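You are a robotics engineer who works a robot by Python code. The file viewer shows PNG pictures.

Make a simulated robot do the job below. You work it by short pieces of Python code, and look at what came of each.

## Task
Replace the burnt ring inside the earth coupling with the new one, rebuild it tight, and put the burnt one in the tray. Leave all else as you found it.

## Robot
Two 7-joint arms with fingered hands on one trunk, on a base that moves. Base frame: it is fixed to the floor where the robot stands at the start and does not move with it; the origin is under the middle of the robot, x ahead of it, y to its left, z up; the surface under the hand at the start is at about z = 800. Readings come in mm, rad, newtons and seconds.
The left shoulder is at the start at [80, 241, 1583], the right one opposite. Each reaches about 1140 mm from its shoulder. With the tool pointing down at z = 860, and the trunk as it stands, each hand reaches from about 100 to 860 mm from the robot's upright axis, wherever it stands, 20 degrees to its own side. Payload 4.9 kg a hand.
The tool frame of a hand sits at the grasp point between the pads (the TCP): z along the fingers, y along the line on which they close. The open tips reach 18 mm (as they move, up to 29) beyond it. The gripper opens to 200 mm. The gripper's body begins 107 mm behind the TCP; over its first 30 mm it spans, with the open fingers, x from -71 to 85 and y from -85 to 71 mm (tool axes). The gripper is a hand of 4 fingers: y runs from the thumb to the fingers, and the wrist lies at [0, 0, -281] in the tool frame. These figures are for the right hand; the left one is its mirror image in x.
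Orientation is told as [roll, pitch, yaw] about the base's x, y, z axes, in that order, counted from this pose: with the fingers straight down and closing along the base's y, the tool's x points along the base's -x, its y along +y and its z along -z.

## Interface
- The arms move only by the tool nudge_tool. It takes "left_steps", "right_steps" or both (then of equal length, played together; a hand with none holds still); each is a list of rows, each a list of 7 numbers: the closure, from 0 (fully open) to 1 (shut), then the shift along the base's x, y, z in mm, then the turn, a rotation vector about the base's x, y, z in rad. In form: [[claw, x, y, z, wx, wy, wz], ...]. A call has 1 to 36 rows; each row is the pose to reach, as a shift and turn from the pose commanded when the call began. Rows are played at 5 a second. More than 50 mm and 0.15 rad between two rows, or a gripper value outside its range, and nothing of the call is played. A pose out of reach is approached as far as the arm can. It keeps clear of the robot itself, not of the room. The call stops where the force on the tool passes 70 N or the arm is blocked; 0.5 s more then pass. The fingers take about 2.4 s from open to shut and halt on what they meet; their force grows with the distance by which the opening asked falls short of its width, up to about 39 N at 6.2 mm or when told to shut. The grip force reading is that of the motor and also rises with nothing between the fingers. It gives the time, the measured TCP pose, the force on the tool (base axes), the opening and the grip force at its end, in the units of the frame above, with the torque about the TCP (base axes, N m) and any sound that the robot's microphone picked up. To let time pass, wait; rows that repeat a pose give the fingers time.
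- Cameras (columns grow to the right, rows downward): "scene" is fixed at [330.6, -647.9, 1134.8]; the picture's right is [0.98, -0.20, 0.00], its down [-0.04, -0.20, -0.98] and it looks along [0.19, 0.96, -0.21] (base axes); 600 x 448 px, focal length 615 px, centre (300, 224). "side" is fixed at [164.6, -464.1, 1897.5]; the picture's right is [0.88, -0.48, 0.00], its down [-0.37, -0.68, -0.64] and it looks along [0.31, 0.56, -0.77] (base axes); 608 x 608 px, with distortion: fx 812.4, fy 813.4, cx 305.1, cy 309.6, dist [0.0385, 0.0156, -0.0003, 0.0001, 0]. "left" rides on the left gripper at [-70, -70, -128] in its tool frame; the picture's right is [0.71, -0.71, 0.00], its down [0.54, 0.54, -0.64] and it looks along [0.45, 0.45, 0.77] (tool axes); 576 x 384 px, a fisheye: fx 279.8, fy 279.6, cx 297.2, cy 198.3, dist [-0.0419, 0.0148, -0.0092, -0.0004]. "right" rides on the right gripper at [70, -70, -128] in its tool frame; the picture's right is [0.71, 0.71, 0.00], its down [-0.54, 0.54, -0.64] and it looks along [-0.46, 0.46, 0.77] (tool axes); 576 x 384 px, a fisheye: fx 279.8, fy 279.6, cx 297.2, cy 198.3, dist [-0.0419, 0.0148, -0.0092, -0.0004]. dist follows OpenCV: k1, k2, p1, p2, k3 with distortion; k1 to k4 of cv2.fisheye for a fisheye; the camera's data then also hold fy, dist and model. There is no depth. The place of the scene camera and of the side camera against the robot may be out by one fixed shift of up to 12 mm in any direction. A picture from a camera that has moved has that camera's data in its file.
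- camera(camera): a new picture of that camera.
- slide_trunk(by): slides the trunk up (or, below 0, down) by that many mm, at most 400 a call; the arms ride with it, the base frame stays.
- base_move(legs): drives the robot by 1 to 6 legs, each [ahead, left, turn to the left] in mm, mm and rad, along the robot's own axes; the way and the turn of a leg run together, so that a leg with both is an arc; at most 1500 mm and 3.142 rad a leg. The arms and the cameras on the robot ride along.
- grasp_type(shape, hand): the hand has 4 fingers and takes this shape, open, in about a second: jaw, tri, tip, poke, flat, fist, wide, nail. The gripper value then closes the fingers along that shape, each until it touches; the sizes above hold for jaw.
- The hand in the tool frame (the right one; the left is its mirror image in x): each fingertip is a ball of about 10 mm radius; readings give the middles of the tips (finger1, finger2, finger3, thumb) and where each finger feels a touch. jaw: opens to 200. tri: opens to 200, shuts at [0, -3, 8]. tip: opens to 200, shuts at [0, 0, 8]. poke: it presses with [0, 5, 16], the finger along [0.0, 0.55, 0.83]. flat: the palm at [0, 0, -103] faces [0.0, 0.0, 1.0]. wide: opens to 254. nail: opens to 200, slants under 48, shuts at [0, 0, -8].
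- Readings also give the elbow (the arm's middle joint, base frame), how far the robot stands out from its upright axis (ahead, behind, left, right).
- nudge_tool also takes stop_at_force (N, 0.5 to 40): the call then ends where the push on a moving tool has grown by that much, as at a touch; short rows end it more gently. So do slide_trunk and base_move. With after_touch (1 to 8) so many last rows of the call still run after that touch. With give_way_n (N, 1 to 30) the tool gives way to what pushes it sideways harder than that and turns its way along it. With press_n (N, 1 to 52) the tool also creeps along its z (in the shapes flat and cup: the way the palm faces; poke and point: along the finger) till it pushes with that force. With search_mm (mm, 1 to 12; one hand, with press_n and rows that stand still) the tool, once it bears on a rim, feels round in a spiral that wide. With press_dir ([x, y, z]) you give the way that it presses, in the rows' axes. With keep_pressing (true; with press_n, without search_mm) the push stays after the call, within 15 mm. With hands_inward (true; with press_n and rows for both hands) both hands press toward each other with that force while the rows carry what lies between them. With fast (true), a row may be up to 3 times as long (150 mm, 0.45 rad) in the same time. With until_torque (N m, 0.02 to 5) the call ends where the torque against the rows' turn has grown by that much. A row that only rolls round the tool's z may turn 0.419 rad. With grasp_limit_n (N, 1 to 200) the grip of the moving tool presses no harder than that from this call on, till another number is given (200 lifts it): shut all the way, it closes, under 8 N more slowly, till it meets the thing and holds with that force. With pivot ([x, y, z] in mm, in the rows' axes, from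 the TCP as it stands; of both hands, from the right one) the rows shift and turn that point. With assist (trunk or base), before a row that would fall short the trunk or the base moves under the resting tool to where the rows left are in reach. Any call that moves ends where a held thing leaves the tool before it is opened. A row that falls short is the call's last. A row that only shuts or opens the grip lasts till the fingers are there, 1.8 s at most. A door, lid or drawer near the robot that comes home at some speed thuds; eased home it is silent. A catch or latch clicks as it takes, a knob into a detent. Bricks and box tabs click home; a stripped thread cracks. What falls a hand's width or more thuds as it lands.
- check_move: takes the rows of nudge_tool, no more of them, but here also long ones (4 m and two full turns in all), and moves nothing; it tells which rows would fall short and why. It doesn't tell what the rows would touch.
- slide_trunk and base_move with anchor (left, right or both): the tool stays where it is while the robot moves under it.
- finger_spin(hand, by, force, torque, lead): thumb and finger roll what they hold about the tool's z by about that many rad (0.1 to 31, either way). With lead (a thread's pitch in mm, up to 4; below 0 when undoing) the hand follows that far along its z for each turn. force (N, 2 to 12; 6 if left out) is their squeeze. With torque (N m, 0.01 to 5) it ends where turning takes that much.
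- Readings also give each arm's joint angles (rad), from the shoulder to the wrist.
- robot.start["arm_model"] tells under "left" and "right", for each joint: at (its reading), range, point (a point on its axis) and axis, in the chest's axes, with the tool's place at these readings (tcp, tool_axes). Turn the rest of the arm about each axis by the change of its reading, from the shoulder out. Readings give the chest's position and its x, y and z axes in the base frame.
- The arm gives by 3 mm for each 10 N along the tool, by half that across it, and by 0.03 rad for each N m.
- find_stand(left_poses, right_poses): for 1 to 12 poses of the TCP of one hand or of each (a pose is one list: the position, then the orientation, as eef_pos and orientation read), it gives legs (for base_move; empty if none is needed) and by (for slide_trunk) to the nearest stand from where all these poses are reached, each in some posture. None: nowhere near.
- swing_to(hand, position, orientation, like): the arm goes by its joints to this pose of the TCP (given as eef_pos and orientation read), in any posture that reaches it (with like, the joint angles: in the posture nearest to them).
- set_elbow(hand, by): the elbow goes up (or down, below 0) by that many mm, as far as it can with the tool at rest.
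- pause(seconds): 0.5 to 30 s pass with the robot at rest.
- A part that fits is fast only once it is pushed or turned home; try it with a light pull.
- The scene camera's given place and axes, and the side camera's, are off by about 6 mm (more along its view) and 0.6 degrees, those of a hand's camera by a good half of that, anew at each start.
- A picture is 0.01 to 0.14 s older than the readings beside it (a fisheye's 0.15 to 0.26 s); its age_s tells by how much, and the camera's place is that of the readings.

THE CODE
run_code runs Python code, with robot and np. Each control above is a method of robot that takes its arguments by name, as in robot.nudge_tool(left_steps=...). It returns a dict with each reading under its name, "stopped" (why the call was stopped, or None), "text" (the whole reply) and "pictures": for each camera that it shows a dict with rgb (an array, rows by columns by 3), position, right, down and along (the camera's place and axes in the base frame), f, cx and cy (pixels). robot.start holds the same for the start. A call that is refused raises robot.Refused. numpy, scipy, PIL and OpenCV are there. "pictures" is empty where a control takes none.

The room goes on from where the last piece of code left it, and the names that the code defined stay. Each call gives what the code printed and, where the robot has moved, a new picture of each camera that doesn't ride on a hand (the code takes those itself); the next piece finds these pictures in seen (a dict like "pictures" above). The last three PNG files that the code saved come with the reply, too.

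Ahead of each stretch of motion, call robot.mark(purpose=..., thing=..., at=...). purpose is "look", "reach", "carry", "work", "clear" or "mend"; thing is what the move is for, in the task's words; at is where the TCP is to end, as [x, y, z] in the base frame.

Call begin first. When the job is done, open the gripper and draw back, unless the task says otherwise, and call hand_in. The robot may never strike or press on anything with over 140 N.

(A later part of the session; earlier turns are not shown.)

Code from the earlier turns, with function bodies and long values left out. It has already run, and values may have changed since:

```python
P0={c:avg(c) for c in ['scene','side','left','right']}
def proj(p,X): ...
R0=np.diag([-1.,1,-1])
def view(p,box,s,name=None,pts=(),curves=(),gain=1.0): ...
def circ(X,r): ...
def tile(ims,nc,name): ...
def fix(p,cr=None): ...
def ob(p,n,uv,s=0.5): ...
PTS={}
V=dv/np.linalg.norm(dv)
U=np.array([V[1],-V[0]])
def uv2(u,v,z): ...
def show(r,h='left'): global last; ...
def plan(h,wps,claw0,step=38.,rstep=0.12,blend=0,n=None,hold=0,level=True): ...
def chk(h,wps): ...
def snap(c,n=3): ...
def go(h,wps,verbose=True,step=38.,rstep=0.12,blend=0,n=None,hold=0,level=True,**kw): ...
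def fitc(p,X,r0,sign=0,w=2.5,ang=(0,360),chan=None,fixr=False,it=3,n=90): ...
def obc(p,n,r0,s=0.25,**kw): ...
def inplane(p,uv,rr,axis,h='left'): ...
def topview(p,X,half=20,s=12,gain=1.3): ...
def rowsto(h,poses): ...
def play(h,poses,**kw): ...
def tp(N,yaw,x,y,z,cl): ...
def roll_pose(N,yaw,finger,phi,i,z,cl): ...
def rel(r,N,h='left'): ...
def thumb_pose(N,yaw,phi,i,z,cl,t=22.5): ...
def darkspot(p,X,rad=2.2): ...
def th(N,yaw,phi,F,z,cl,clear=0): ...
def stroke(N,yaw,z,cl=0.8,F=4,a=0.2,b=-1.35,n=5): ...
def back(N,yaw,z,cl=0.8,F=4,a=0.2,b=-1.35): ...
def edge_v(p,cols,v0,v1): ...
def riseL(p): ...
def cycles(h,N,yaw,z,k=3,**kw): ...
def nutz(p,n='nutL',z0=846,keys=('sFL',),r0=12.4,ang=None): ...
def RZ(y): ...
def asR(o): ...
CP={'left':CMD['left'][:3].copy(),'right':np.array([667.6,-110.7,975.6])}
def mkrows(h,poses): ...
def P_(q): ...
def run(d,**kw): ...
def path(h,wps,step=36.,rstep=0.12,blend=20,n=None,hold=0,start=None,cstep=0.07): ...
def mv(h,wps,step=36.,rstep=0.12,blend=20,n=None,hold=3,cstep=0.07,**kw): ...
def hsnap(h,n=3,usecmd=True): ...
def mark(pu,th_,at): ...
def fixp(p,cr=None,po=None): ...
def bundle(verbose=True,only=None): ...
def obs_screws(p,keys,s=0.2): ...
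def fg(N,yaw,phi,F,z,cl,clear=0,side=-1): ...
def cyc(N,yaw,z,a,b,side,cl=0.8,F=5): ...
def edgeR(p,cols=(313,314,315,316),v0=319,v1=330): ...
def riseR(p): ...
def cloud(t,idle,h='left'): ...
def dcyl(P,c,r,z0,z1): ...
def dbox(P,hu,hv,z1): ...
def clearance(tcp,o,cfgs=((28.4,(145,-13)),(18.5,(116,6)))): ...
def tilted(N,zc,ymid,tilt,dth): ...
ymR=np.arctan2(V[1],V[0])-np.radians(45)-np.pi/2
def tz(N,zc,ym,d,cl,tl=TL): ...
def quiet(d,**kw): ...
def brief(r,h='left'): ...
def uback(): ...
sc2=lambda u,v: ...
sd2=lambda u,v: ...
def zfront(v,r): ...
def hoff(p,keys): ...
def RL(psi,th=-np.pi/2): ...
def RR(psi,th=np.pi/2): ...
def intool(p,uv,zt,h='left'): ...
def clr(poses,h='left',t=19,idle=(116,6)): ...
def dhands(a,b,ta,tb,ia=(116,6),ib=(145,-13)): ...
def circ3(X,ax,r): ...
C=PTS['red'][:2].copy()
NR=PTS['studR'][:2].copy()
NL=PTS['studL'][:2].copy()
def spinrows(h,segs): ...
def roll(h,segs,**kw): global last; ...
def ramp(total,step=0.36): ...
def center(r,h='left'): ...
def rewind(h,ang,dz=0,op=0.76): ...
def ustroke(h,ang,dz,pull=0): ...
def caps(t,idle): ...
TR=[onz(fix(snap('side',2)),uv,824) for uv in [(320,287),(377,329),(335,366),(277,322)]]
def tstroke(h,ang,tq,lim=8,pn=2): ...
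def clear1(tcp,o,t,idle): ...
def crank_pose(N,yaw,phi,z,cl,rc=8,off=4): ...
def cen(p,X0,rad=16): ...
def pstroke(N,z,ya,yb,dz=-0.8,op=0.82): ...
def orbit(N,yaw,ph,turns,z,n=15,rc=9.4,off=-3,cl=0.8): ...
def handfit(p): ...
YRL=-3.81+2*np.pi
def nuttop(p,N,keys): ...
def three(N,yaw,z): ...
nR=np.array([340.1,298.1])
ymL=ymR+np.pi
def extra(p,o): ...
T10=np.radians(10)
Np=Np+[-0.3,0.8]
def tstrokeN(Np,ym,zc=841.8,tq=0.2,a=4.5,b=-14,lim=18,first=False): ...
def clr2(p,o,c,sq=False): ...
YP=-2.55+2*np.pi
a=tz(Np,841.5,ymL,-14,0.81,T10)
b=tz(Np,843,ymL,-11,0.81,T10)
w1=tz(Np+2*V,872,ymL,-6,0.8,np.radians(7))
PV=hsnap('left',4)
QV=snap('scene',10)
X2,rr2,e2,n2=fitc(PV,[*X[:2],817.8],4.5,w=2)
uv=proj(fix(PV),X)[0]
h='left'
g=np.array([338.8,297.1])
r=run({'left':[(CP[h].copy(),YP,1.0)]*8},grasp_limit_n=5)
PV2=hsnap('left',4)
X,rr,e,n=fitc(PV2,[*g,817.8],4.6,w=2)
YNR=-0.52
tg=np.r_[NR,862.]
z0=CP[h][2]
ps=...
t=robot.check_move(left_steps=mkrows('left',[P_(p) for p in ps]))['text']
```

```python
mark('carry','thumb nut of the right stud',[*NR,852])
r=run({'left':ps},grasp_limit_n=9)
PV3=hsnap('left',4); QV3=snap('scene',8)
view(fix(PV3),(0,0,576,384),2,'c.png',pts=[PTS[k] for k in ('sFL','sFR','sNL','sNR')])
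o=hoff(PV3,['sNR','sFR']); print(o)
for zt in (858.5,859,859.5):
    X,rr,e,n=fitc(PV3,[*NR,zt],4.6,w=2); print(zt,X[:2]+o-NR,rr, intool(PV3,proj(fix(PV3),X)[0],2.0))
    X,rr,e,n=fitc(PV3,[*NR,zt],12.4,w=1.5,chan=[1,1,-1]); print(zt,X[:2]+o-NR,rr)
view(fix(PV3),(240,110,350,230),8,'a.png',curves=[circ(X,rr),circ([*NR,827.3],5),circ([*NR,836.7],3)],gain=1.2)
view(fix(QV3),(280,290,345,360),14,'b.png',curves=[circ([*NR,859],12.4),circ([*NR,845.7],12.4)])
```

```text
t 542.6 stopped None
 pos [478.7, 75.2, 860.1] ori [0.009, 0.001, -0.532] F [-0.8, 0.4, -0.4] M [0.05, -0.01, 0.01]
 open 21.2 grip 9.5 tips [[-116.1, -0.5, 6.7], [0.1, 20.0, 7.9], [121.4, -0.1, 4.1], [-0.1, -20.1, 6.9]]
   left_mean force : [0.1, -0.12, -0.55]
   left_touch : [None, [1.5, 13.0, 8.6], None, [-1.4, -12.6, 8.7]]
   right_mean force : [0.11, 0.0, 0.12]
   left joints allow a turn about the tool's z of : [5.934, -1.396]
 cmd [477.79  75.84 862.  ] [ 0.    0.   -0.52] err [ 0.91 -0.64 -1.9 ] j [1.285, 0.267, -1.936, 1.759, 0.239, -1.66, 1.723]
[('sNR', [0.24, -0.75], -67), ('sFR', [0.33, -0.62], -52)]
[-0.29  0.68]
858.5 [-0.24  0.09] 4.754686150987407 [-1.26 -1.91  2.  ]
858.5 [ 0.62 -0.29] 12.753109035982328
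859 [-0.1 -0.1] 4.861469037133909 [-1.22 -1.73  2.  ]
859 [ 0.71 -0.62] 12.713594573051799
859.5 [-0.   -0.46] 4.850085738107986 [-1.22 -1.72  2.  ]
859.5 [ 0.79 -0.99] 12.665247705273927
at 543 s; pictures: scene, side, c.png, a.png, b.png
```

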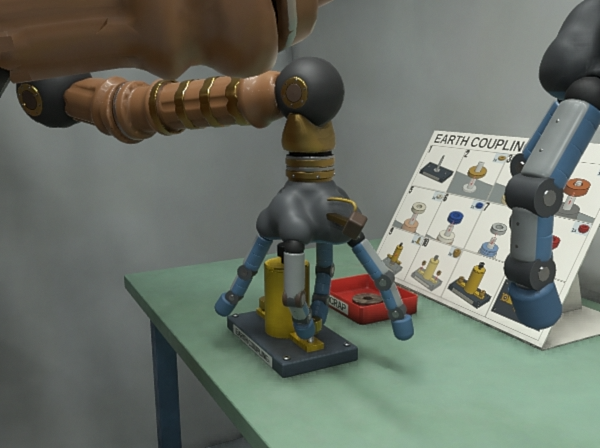

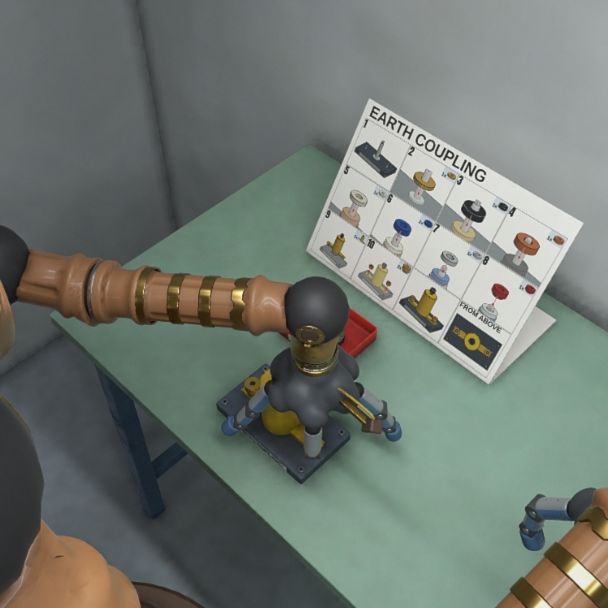

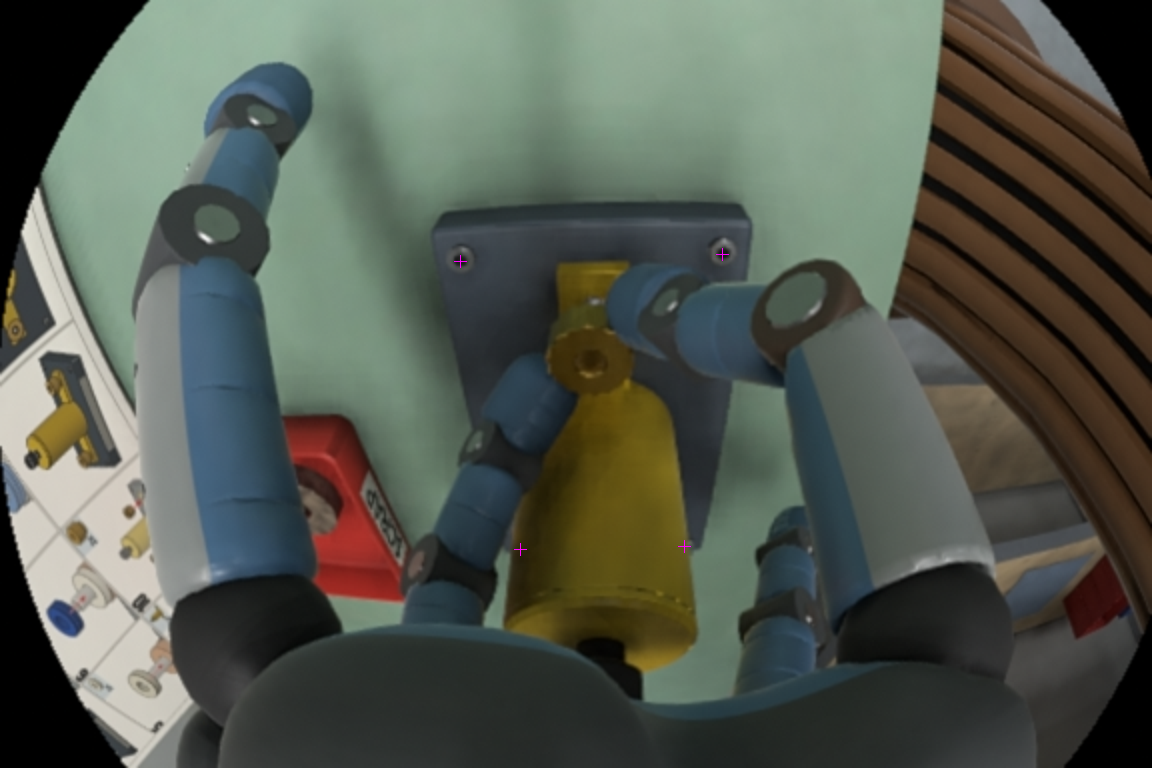

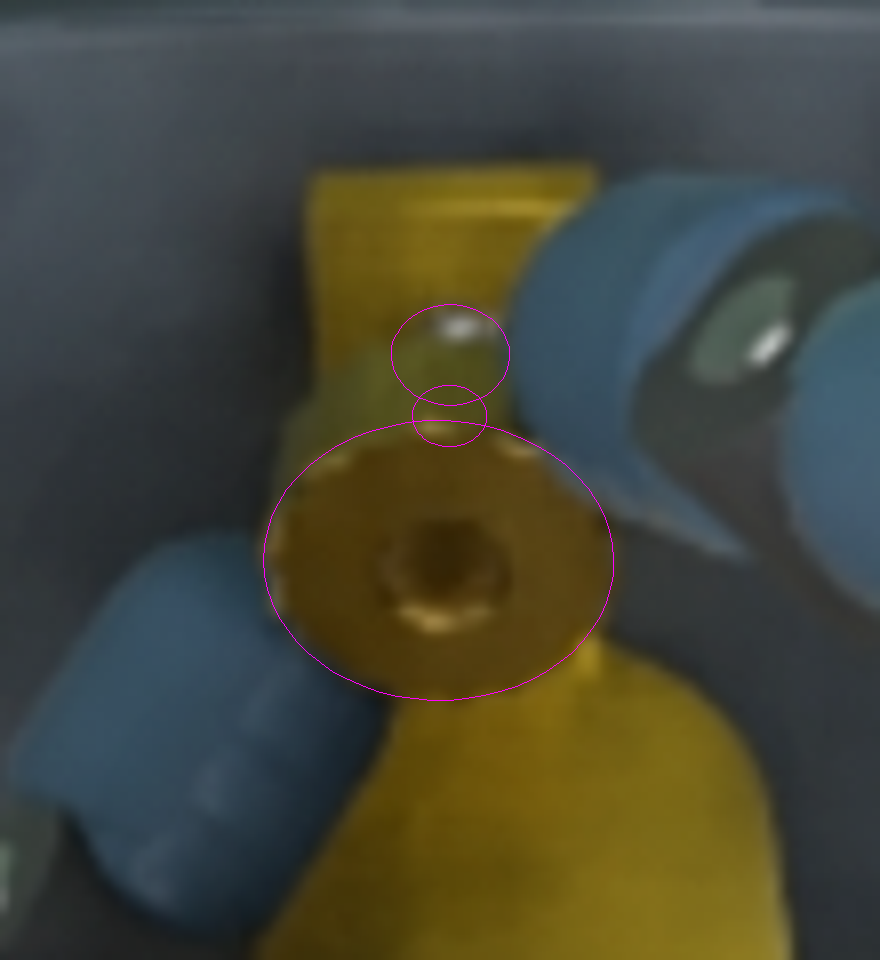

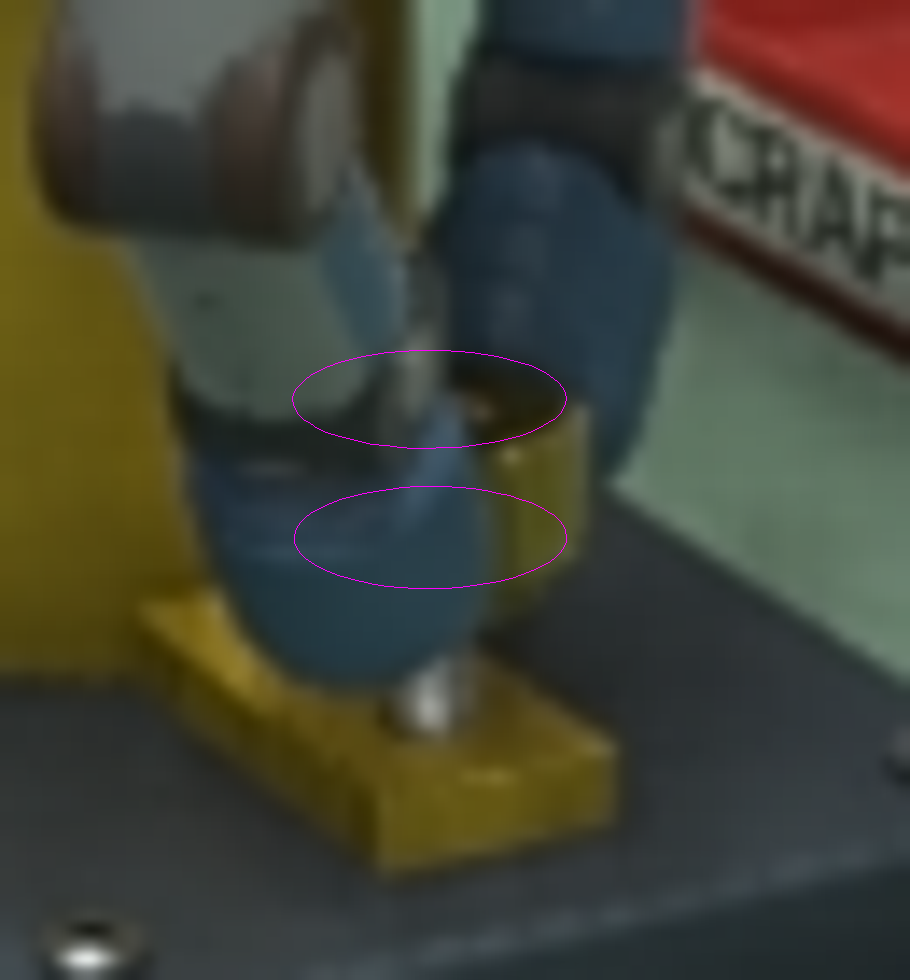

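```python
h='left'
nr=NR-0.8*U-0.3*V
y0=YNR+0.02
ps=[(np.r_[nr,z],y0,1.0) for z in (861,859.7,858.3,857,855.7,854.5,853.5,852.5,851.5,850.5,850,850,850)]
r=run({'left':ps},stop_at_force=3)
PV4=hsnap('left',4); QV4=snap('scene',8)
view(fix(PV4),(240,110,350,230),8,'a.png',curves=[circ([*NR,827.3],5),circ([*NR,849.2],12.4)],gain=1.2)
view(fix(QV4),(280,290,345,360),14,'b.png',curves=[circ([*NR,849.2],12.4),circ([*NR,836],12.4)])
```

```text
t 545.2 stopped stopped in row 11 (left hand): the force on the tool changed by as much as was asked; the commanded pose now lies on the row's line, as far along as the tool got
 pos [477.7, 75.9, 851.7] ori [0.009, 0.005, -0.512] F [-0.2, 1.1, 0.2] M [0.04, 0.01, -0.04]
 open 21.4 grip 8.7 tips [[-116.1, -0.5, 6.7], [-0.1, 19.3, 7.5], [121.4, -0.1, 4.1], [0.0, -20.2, 8.4]]
   left_touch : [None, [0.9, 12.2, 8.2], None, [-1.2, -13.3, 8.2]]
   left joints allow a turn about the tool's z of : [5.934, -1.396]
   stopped in row 11 (left hand) : the force on the tool changed by as much as was asked; the commanded pose now lies on the row's line, as far along as the tool got
 cmd [477.11  75.33 851.7 ] [ 0.   0.  -0.5] err [0.59 0.57 0.  ] j [1.286, 0.26, -1.937, 1.737, 0.234, -1.642, 1.737]
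at 545 s; pictures: scene, side, a.png, b.png
```

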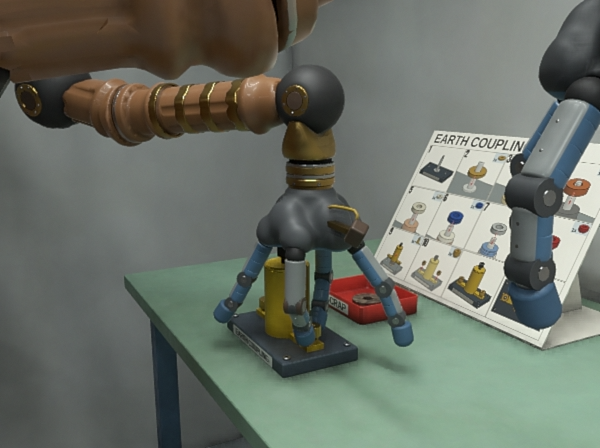

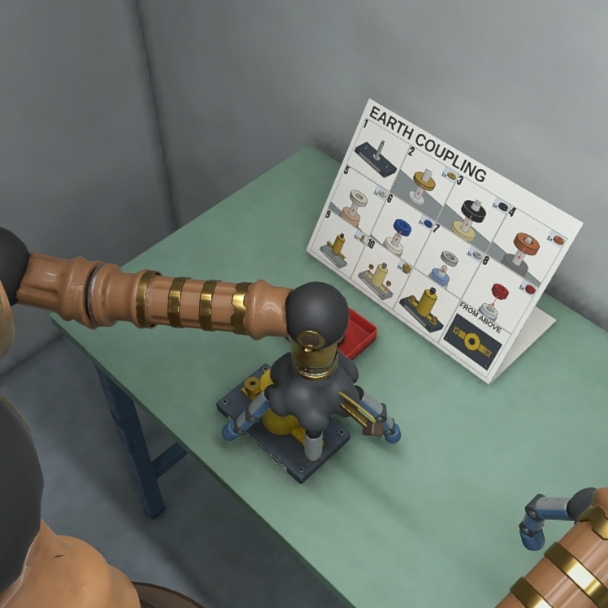

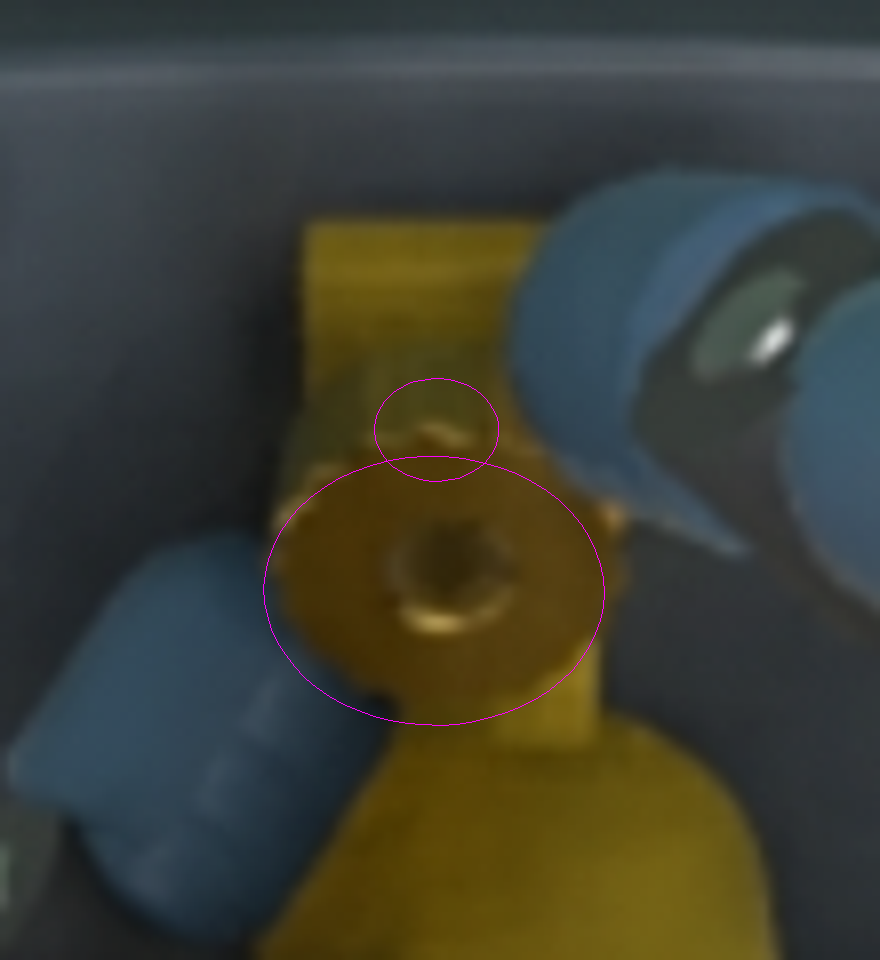

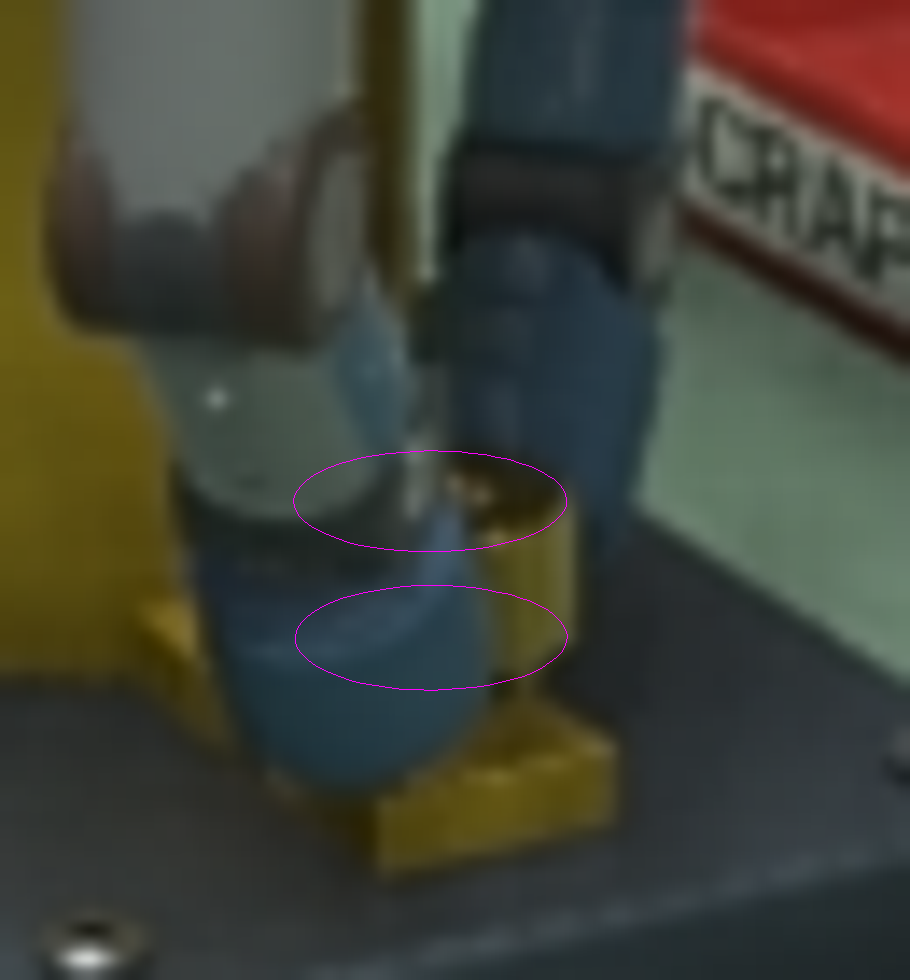

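```python
h='left'
mark('work','thumb nut of the right stud',[*NR,848])
z0=CP[h][2]; nr=nr+[0,0.3]
ps=[(np.r_[nr,z0-0.9],y0,1.0)]+[(np.r_[nr,z0-1.1],y0-a,1.0) for a in (0.04,0.10,0.16,0.19)]+[(np.r_[nr,z0-0.6],y0-0.19,1.0)]
ps+=pstroke(nr,z0-0.3,y0,y0-0.19)
r=quiet({'left':ps},grasp_limit_n=9); brief(r)
r=quiet({'left':[(np.r_[nr,z0+1.9],y0-0.19,1.0)]*4}); brief(r)
PV5=hsnap('left',4); QV5=snap('scene',8)
view(fix(PV5),(240,110,350,230),8,'a.png',gain=1.2)
view(fix(QV5),(280,290,345,360),14,'b.png',curves=[circ([*NR,849.2],12.4),circ([*NR,836],12.4)])
print(hoff(PV5,['sNR','sFR']))
```

```text
t 550.2 None pos [476.9, 76.9, 851.3] Fm None F [-1.6, -1.5, -0.3] M [-0.04, 0.02, 0.05] op 21.5 touch [None, [1.1, 11.9, 7.7], None, [-1.2, -14.3, 7.9]] {}
t 551.1 None pos [477.0, 76.4, 852.2] Fm [-0.68, 0.56, -4.59] F [-1.2, 0.6, -5.1] M [0.01, -0.02, 0.01] op 21.0 touch [None, [-0.1, 12.5, 8.3], None, [-2.4, -13.3, 8.1]] {}
[('sNR', [-0.69, -0.67], -62), ('sFR', [0.25, -0.03], -55)]
[0.22 0.35]
at 551 s; pictures: scene, side, a.png, b.png
```

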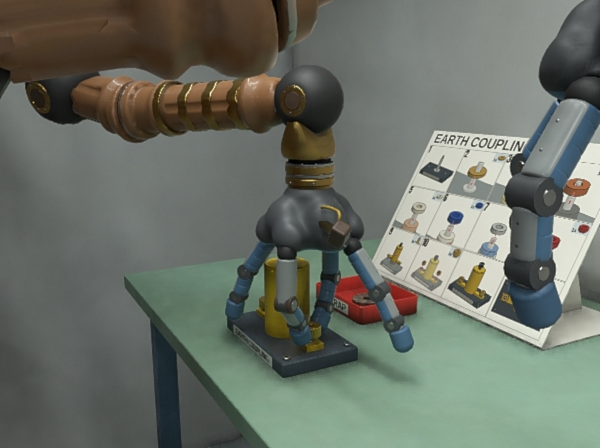

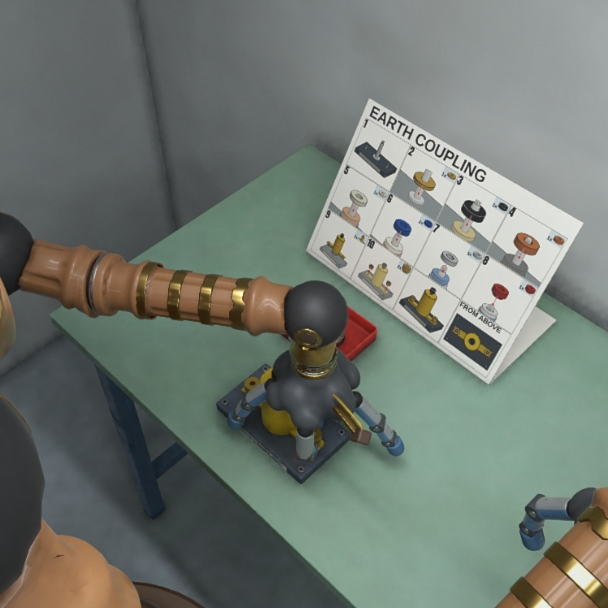

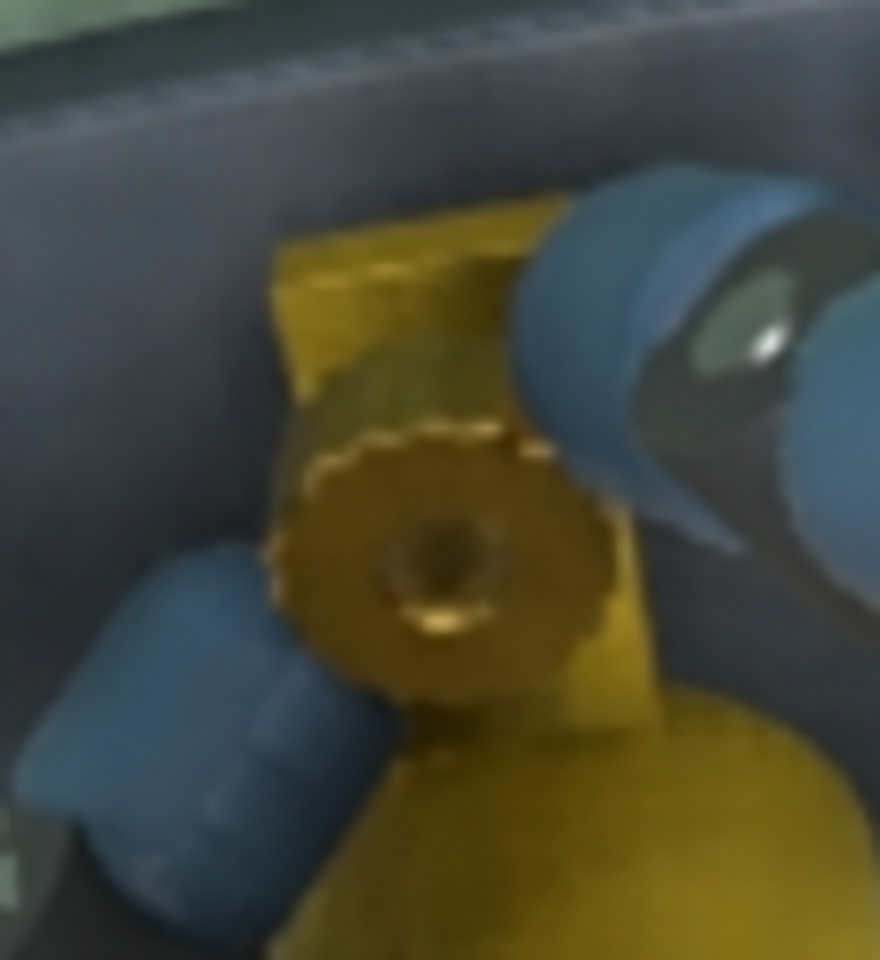

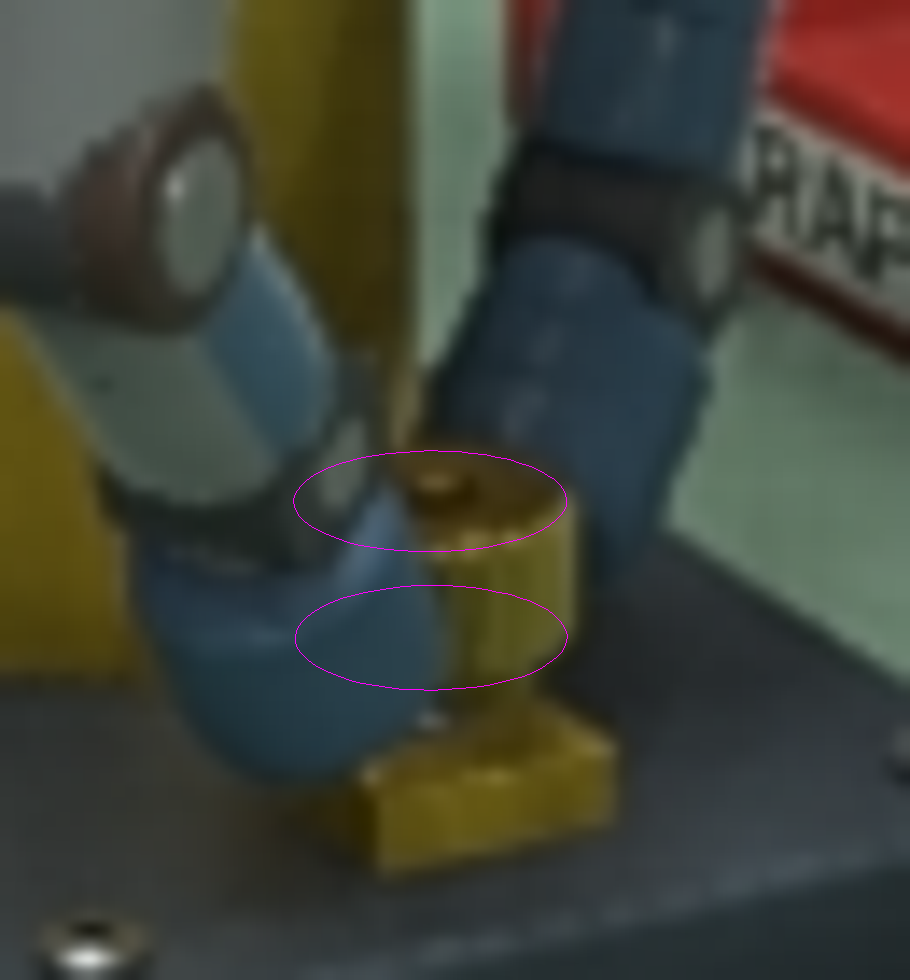

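```python
h='left'
NRc=nr+[-0.3,0.0]; YRR=-0.668
pre=fg(NRc,YRR,-0.05,0,851.5,0.8,8,-1)
ps=[(np.r_[nr,z0-0.2],y0-0.19,1.0),(np.r_[nr,z0-0.2],y0-0.19,0.8),pre]
c=cyc(NRc,YRR,851.5,0.25,-1.5,-1)
ps+=cyc(NRc,YRR,851.5,-0.05,-1.5,-1)[:8]+c[8:]+c+c[:8]+[c[7]]*2
print(len(ps),np.min([clearance(p,o,cfgs=((30,(145,-13)),)) for p,o,c_ in map(P_,ps[1:])],0))
r=quiet({'left':ps}); brief(r)
Qb=snap('scene',10); rb=riseR(Qb)
PV6=hsnap('left',4); print(nuttop(PV6,NR,['sNR','sFR']))
tile([view(fix(p),(290,305,335,355),14,gain=1.3) for p in (QV5,Qb,P0['scene'])],3,'b.png')
```

```text
35 [ 5.   14.01  4.7  12.   31.  ]
t 559.4 None pos [480.6, 38.3, 850.7] Fm [0.77, 0.41, -0.18] F [-0.1, 0.7, 0.4] M [0.01, -0.01, -0.03] op 40.1 touch None {}
riseR [2.97 2.8  3.06 2.96] 2.94
(np.float64(848.06193343466), array([-3.15, -1.09,  0.96]))
at 559 s; pictures: scene, side, b.png
```

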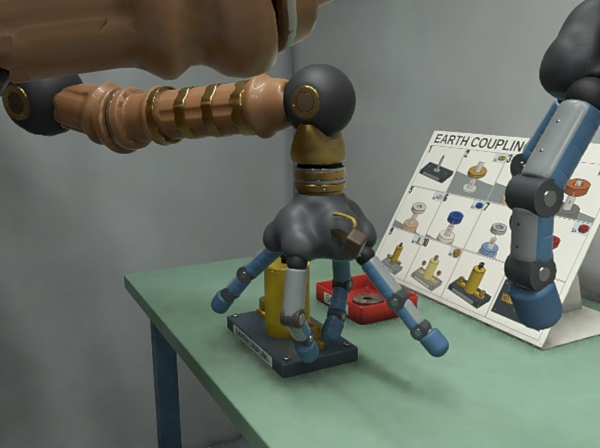

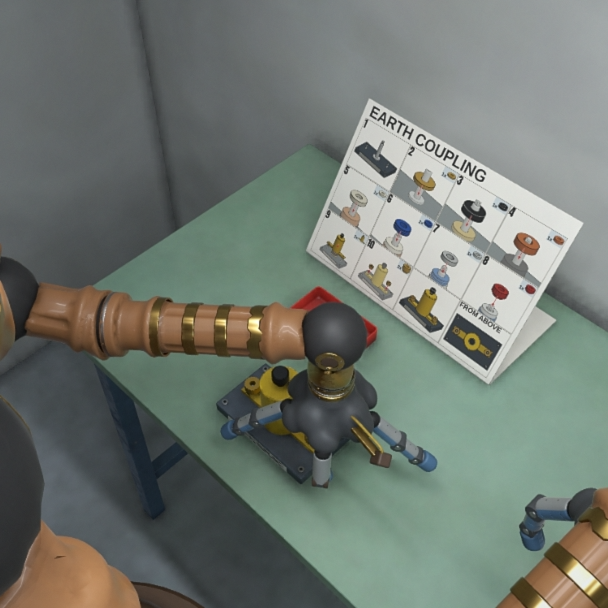

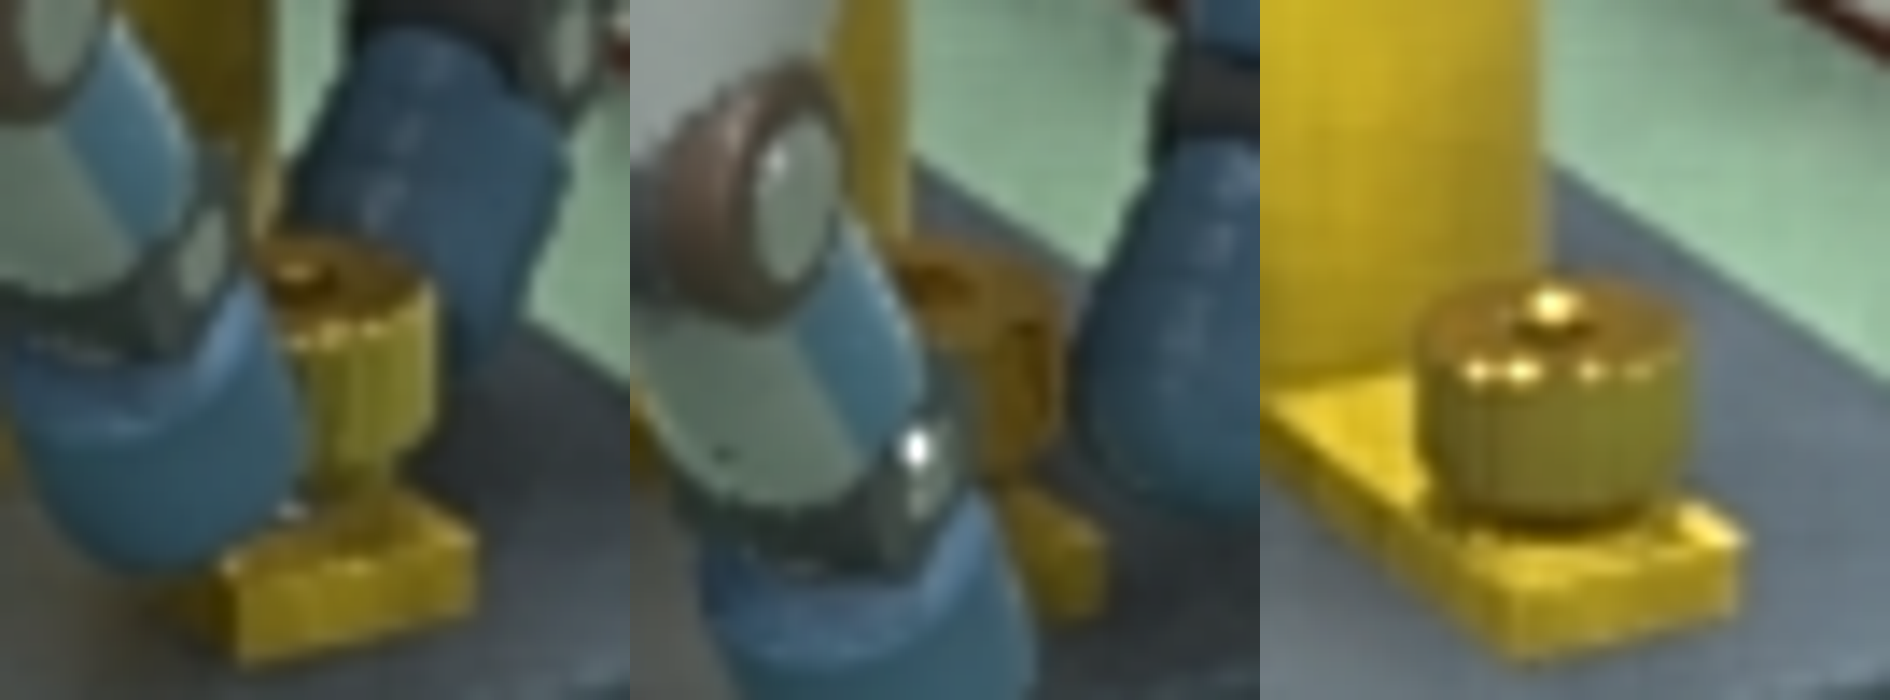

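```python
for z in (851,850.5): r=quiet({'left':three(NRc,YRR,z)}); brief(r)
ps=three(NRc,YRR,850); r=quiet({'left':ps+[ps[-1]]*2}); brief(r)
Qb=snap('scene',10); rb=riseR(Qb)
PV6=hsnap('left',4); print(nuttop(PV6,NR,['sNR','sFR']))
tile([view(fix(p),(290,305,335,355),14,gain=1.3) for p in (Qb,P0['scene'])],2,'b.png')
```

```text
t 566.5 None pos [480.5, 38.4, 851.0] Fm None F [0.7, 0.6, -1.1] M [-0.01, -0.02, 0.02] op 39.6 touch None {}
t 573.8 None pos [480.6, 36.6, 850.7] Fm None F [0.0, 0.9, 0.1] M [-0.04, -0.04, -0.04] op 39.4 touch None {}
t 581.0 None pos [480.8, 37.2, 849.3] Fm [0.19, -0.1, 0.13] F [0.1, 0.2, -0.1] M [-0.03, -0.03, -0.01] op 39.9 touch None {}
riseR [0.6  1.02 1.04 0.91] 0.89
(np.float64(845.434031816949), array([-0.44,  1.59,  3.63]))
at 581 s; pictures: scene, side, b.png
```

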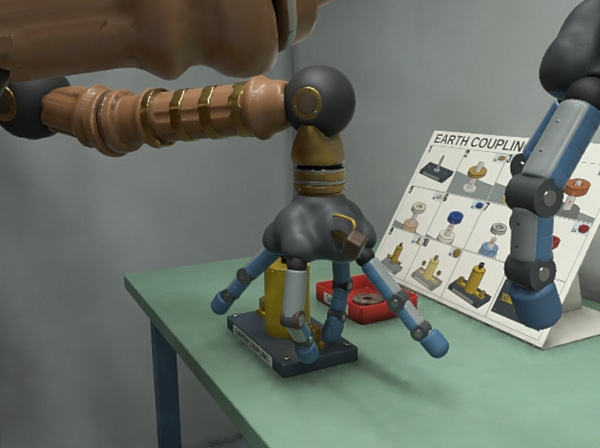

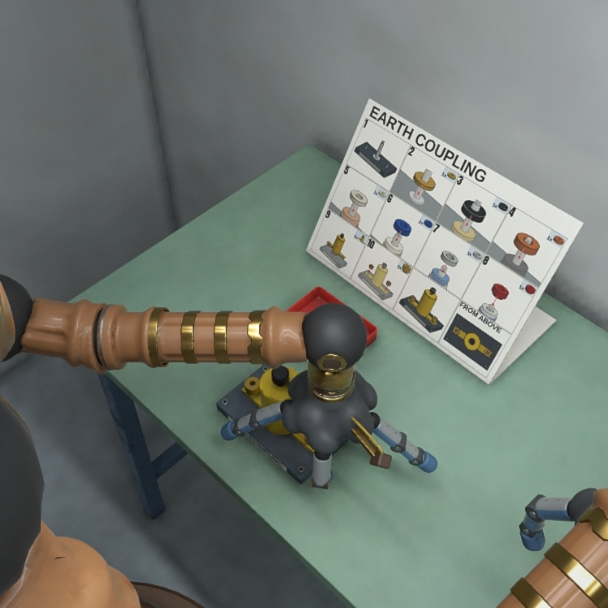

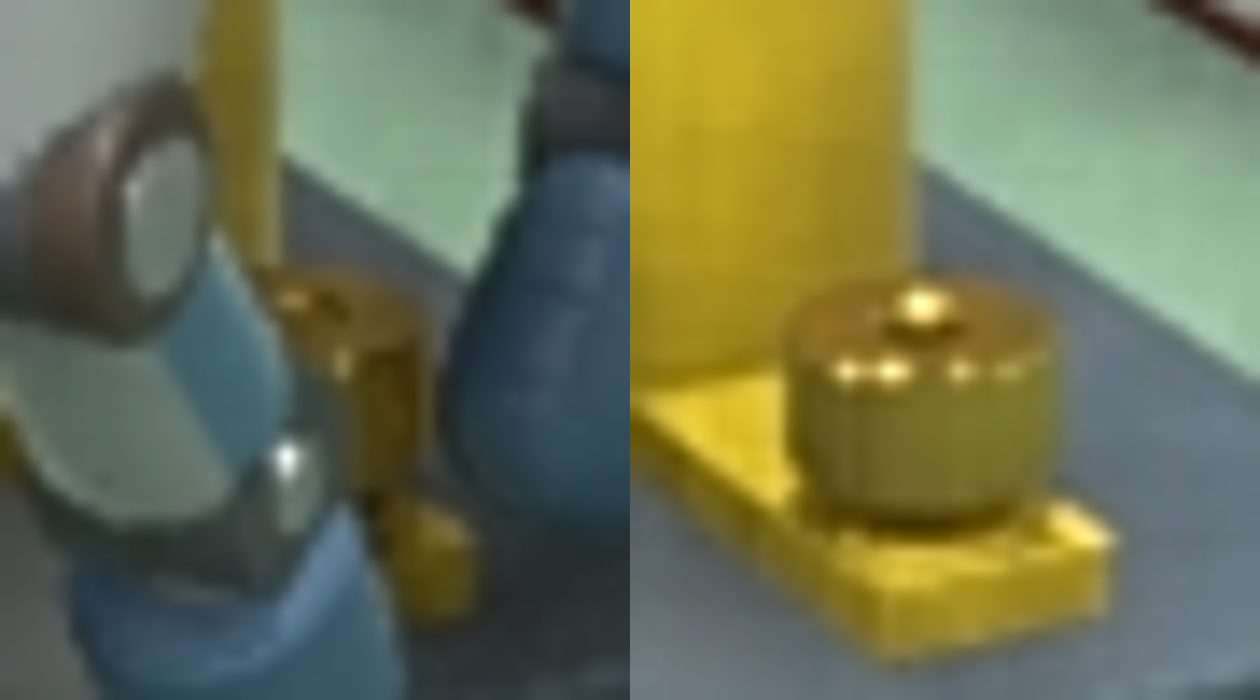

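```python
ps=three(NRc,YRR,849.7); r=quiet({'left':ps+[ps[-1]]*2}); brief(r)
Qb=snap('scene',12); rb=riseR(Qb)
PV7=hsnap('left',4); print(nuttop(PV7,NR,['sNR','sFR']))
tile([view(fix(p),(290,305,335,355),14,gain=1.3) for p in (Qb,P0['scene'])],2,'b.png')
for d in (4.5,0,-8,-14):
    p,o,c_=tz(NR,841.8,ymR,d,1.0,T10); print(d,clearance(p,o).round(1),clr2(p,o,0.8),clr2(p,o,1))
```

```text
t 588.2 None pos [481.5, 37.6, 850.1] Fm [0.37, 0.0, -0.09] F [-0.3, 0.5, -0.6] M [-0.02, -0.03, 0.03] op 39.9 touch None {}
riseR [0.33 0.28 0.05 0.08] 0.19
(np.float64(847.2643963388601), array([ 0.29,  2.33, -0.65]))
4.5 [ 3.3 26.8  0.7  6.8 17. ] [  3  28  81   7 157  98] [  5  27  83   8 160 106]
0 [ 6.7 27.8  0.8  6.8 17. ] [  6  28  84   7 148  96] [  8  28  74   8 153 105]
-8 [11.2 28.   1.2  6.8 17. ] [ 12  28  74   7 133  95] [ 11  28  59   8 142 104]
-14 [ 4.6 21.6  1.5  6.8 17. ] [ 14  23  62   7 125  95] [  5  22  47   8 136 104]
at 588 s; pictures: scene, side, b.png
```

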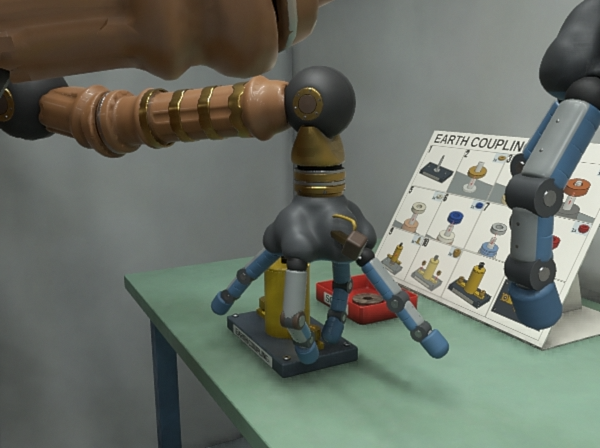

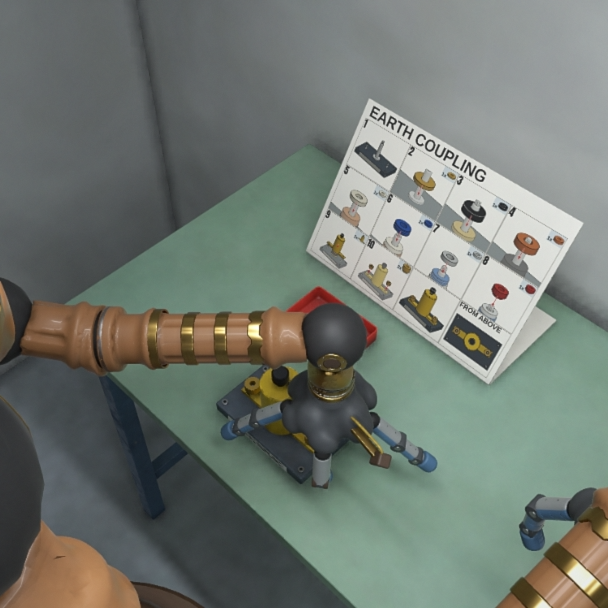

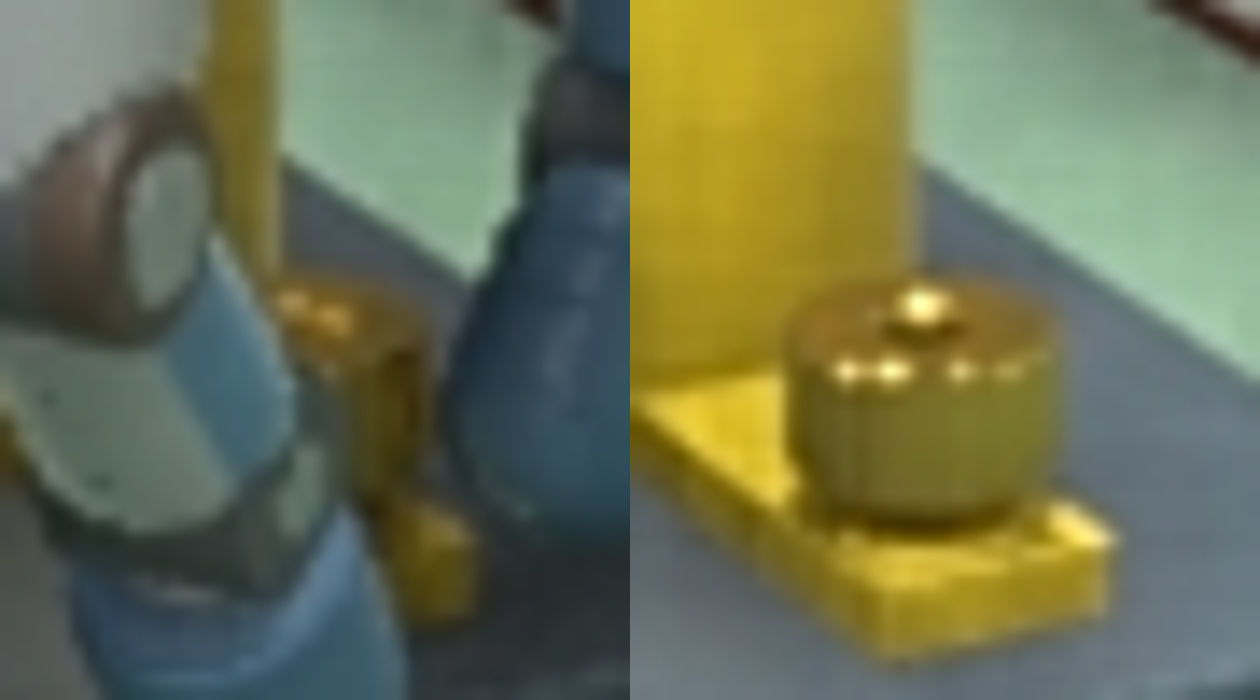

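```python
h='left'
c=cyc(NRc,YRR,849.7,0.25,-1.5,-1)
ps=c[8:]+c[:10]
Npr=NRc+[0.1,-0.6]
a0=tz(Npr,841.8,ymR,4.5,0.81,T10)
ps+=path(h,[(P_(c[10])[0]+[0,0,1],YRR,0.8),a0],step=10,rstep=0.08,blend=0,start=(P_(c[9])[0],RZ(YRR),0.8),n=7)
t=robot.check_move(left_steps=mkrows('left',[P_(p) for p in ps+[tz(Npr,841.8,ymR,-14,1,T10)]]))['text']; print(t[:40]); assert t.startswith('every')
r=quiet({'left':ps}); brief(r)
r=quiet({'left':[(a0[0],a0[1],1.0)]*3},grasp_limit_n=6); brief(r)
PW0,PW1=tstrokeN(Npr,ymR,lim=20,first=True)
tile([view(fix(p),(255,140,335,210),10,gain=1.6) for p in (PW0,PW1)],2,'a.png')
```

```text
every row is in reach
left fingertips at
t 592.7 None pos [478.2, 74.4, 851.0] Fm None F [0.3, 0.0, 0.1] M [-0.02, -0.02, 0.02] op 38.4 touch None {}
t 594.6 None pos [478.1, 73.9, 850.8] Fm [-0.03, 0.24, 0.1] F [-0.4, 0.0, 0.2] M [-0.04, 0.0, -0.01] op 19.9 touch [None, [0.5, 13.3, 7.0], None, [-1.6, -13.0, 9.3]] {}
t 596.2 None pos [477.7, 74.0, 850.5] Fm [-0.2, -0.71, 0.01] F [-0.5, -2.4, 0.3] M [-0.07, 0.01, 0.03] op 19.7 touch [None, [-0.1, 13.2, 7.3], None, [0.0, -11.9, 9.1]] {}
t 598.2 None pos [477.0, 73.9, 850.1] Fm [3.05, -2.89, -0.03] F [3.9, -2.3, -0.1] M [-0.08, -0.01, 0.09] op 19.5 touch [None, [0.8, 12.4, 7.3], None, [-0.1, -12.3, 7.8]] {}
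[[-123.0, -0.5, 4.0], [0.5, 19.9, 8.2], [116.1, -0.1, 5.2], [0.0, -19.2, 7.9]] [0.131, 0.117, -0.738] 19.8 [ 0.13  0.12 -0.73]
at 598 s; pictures: scene, side, a.png
```

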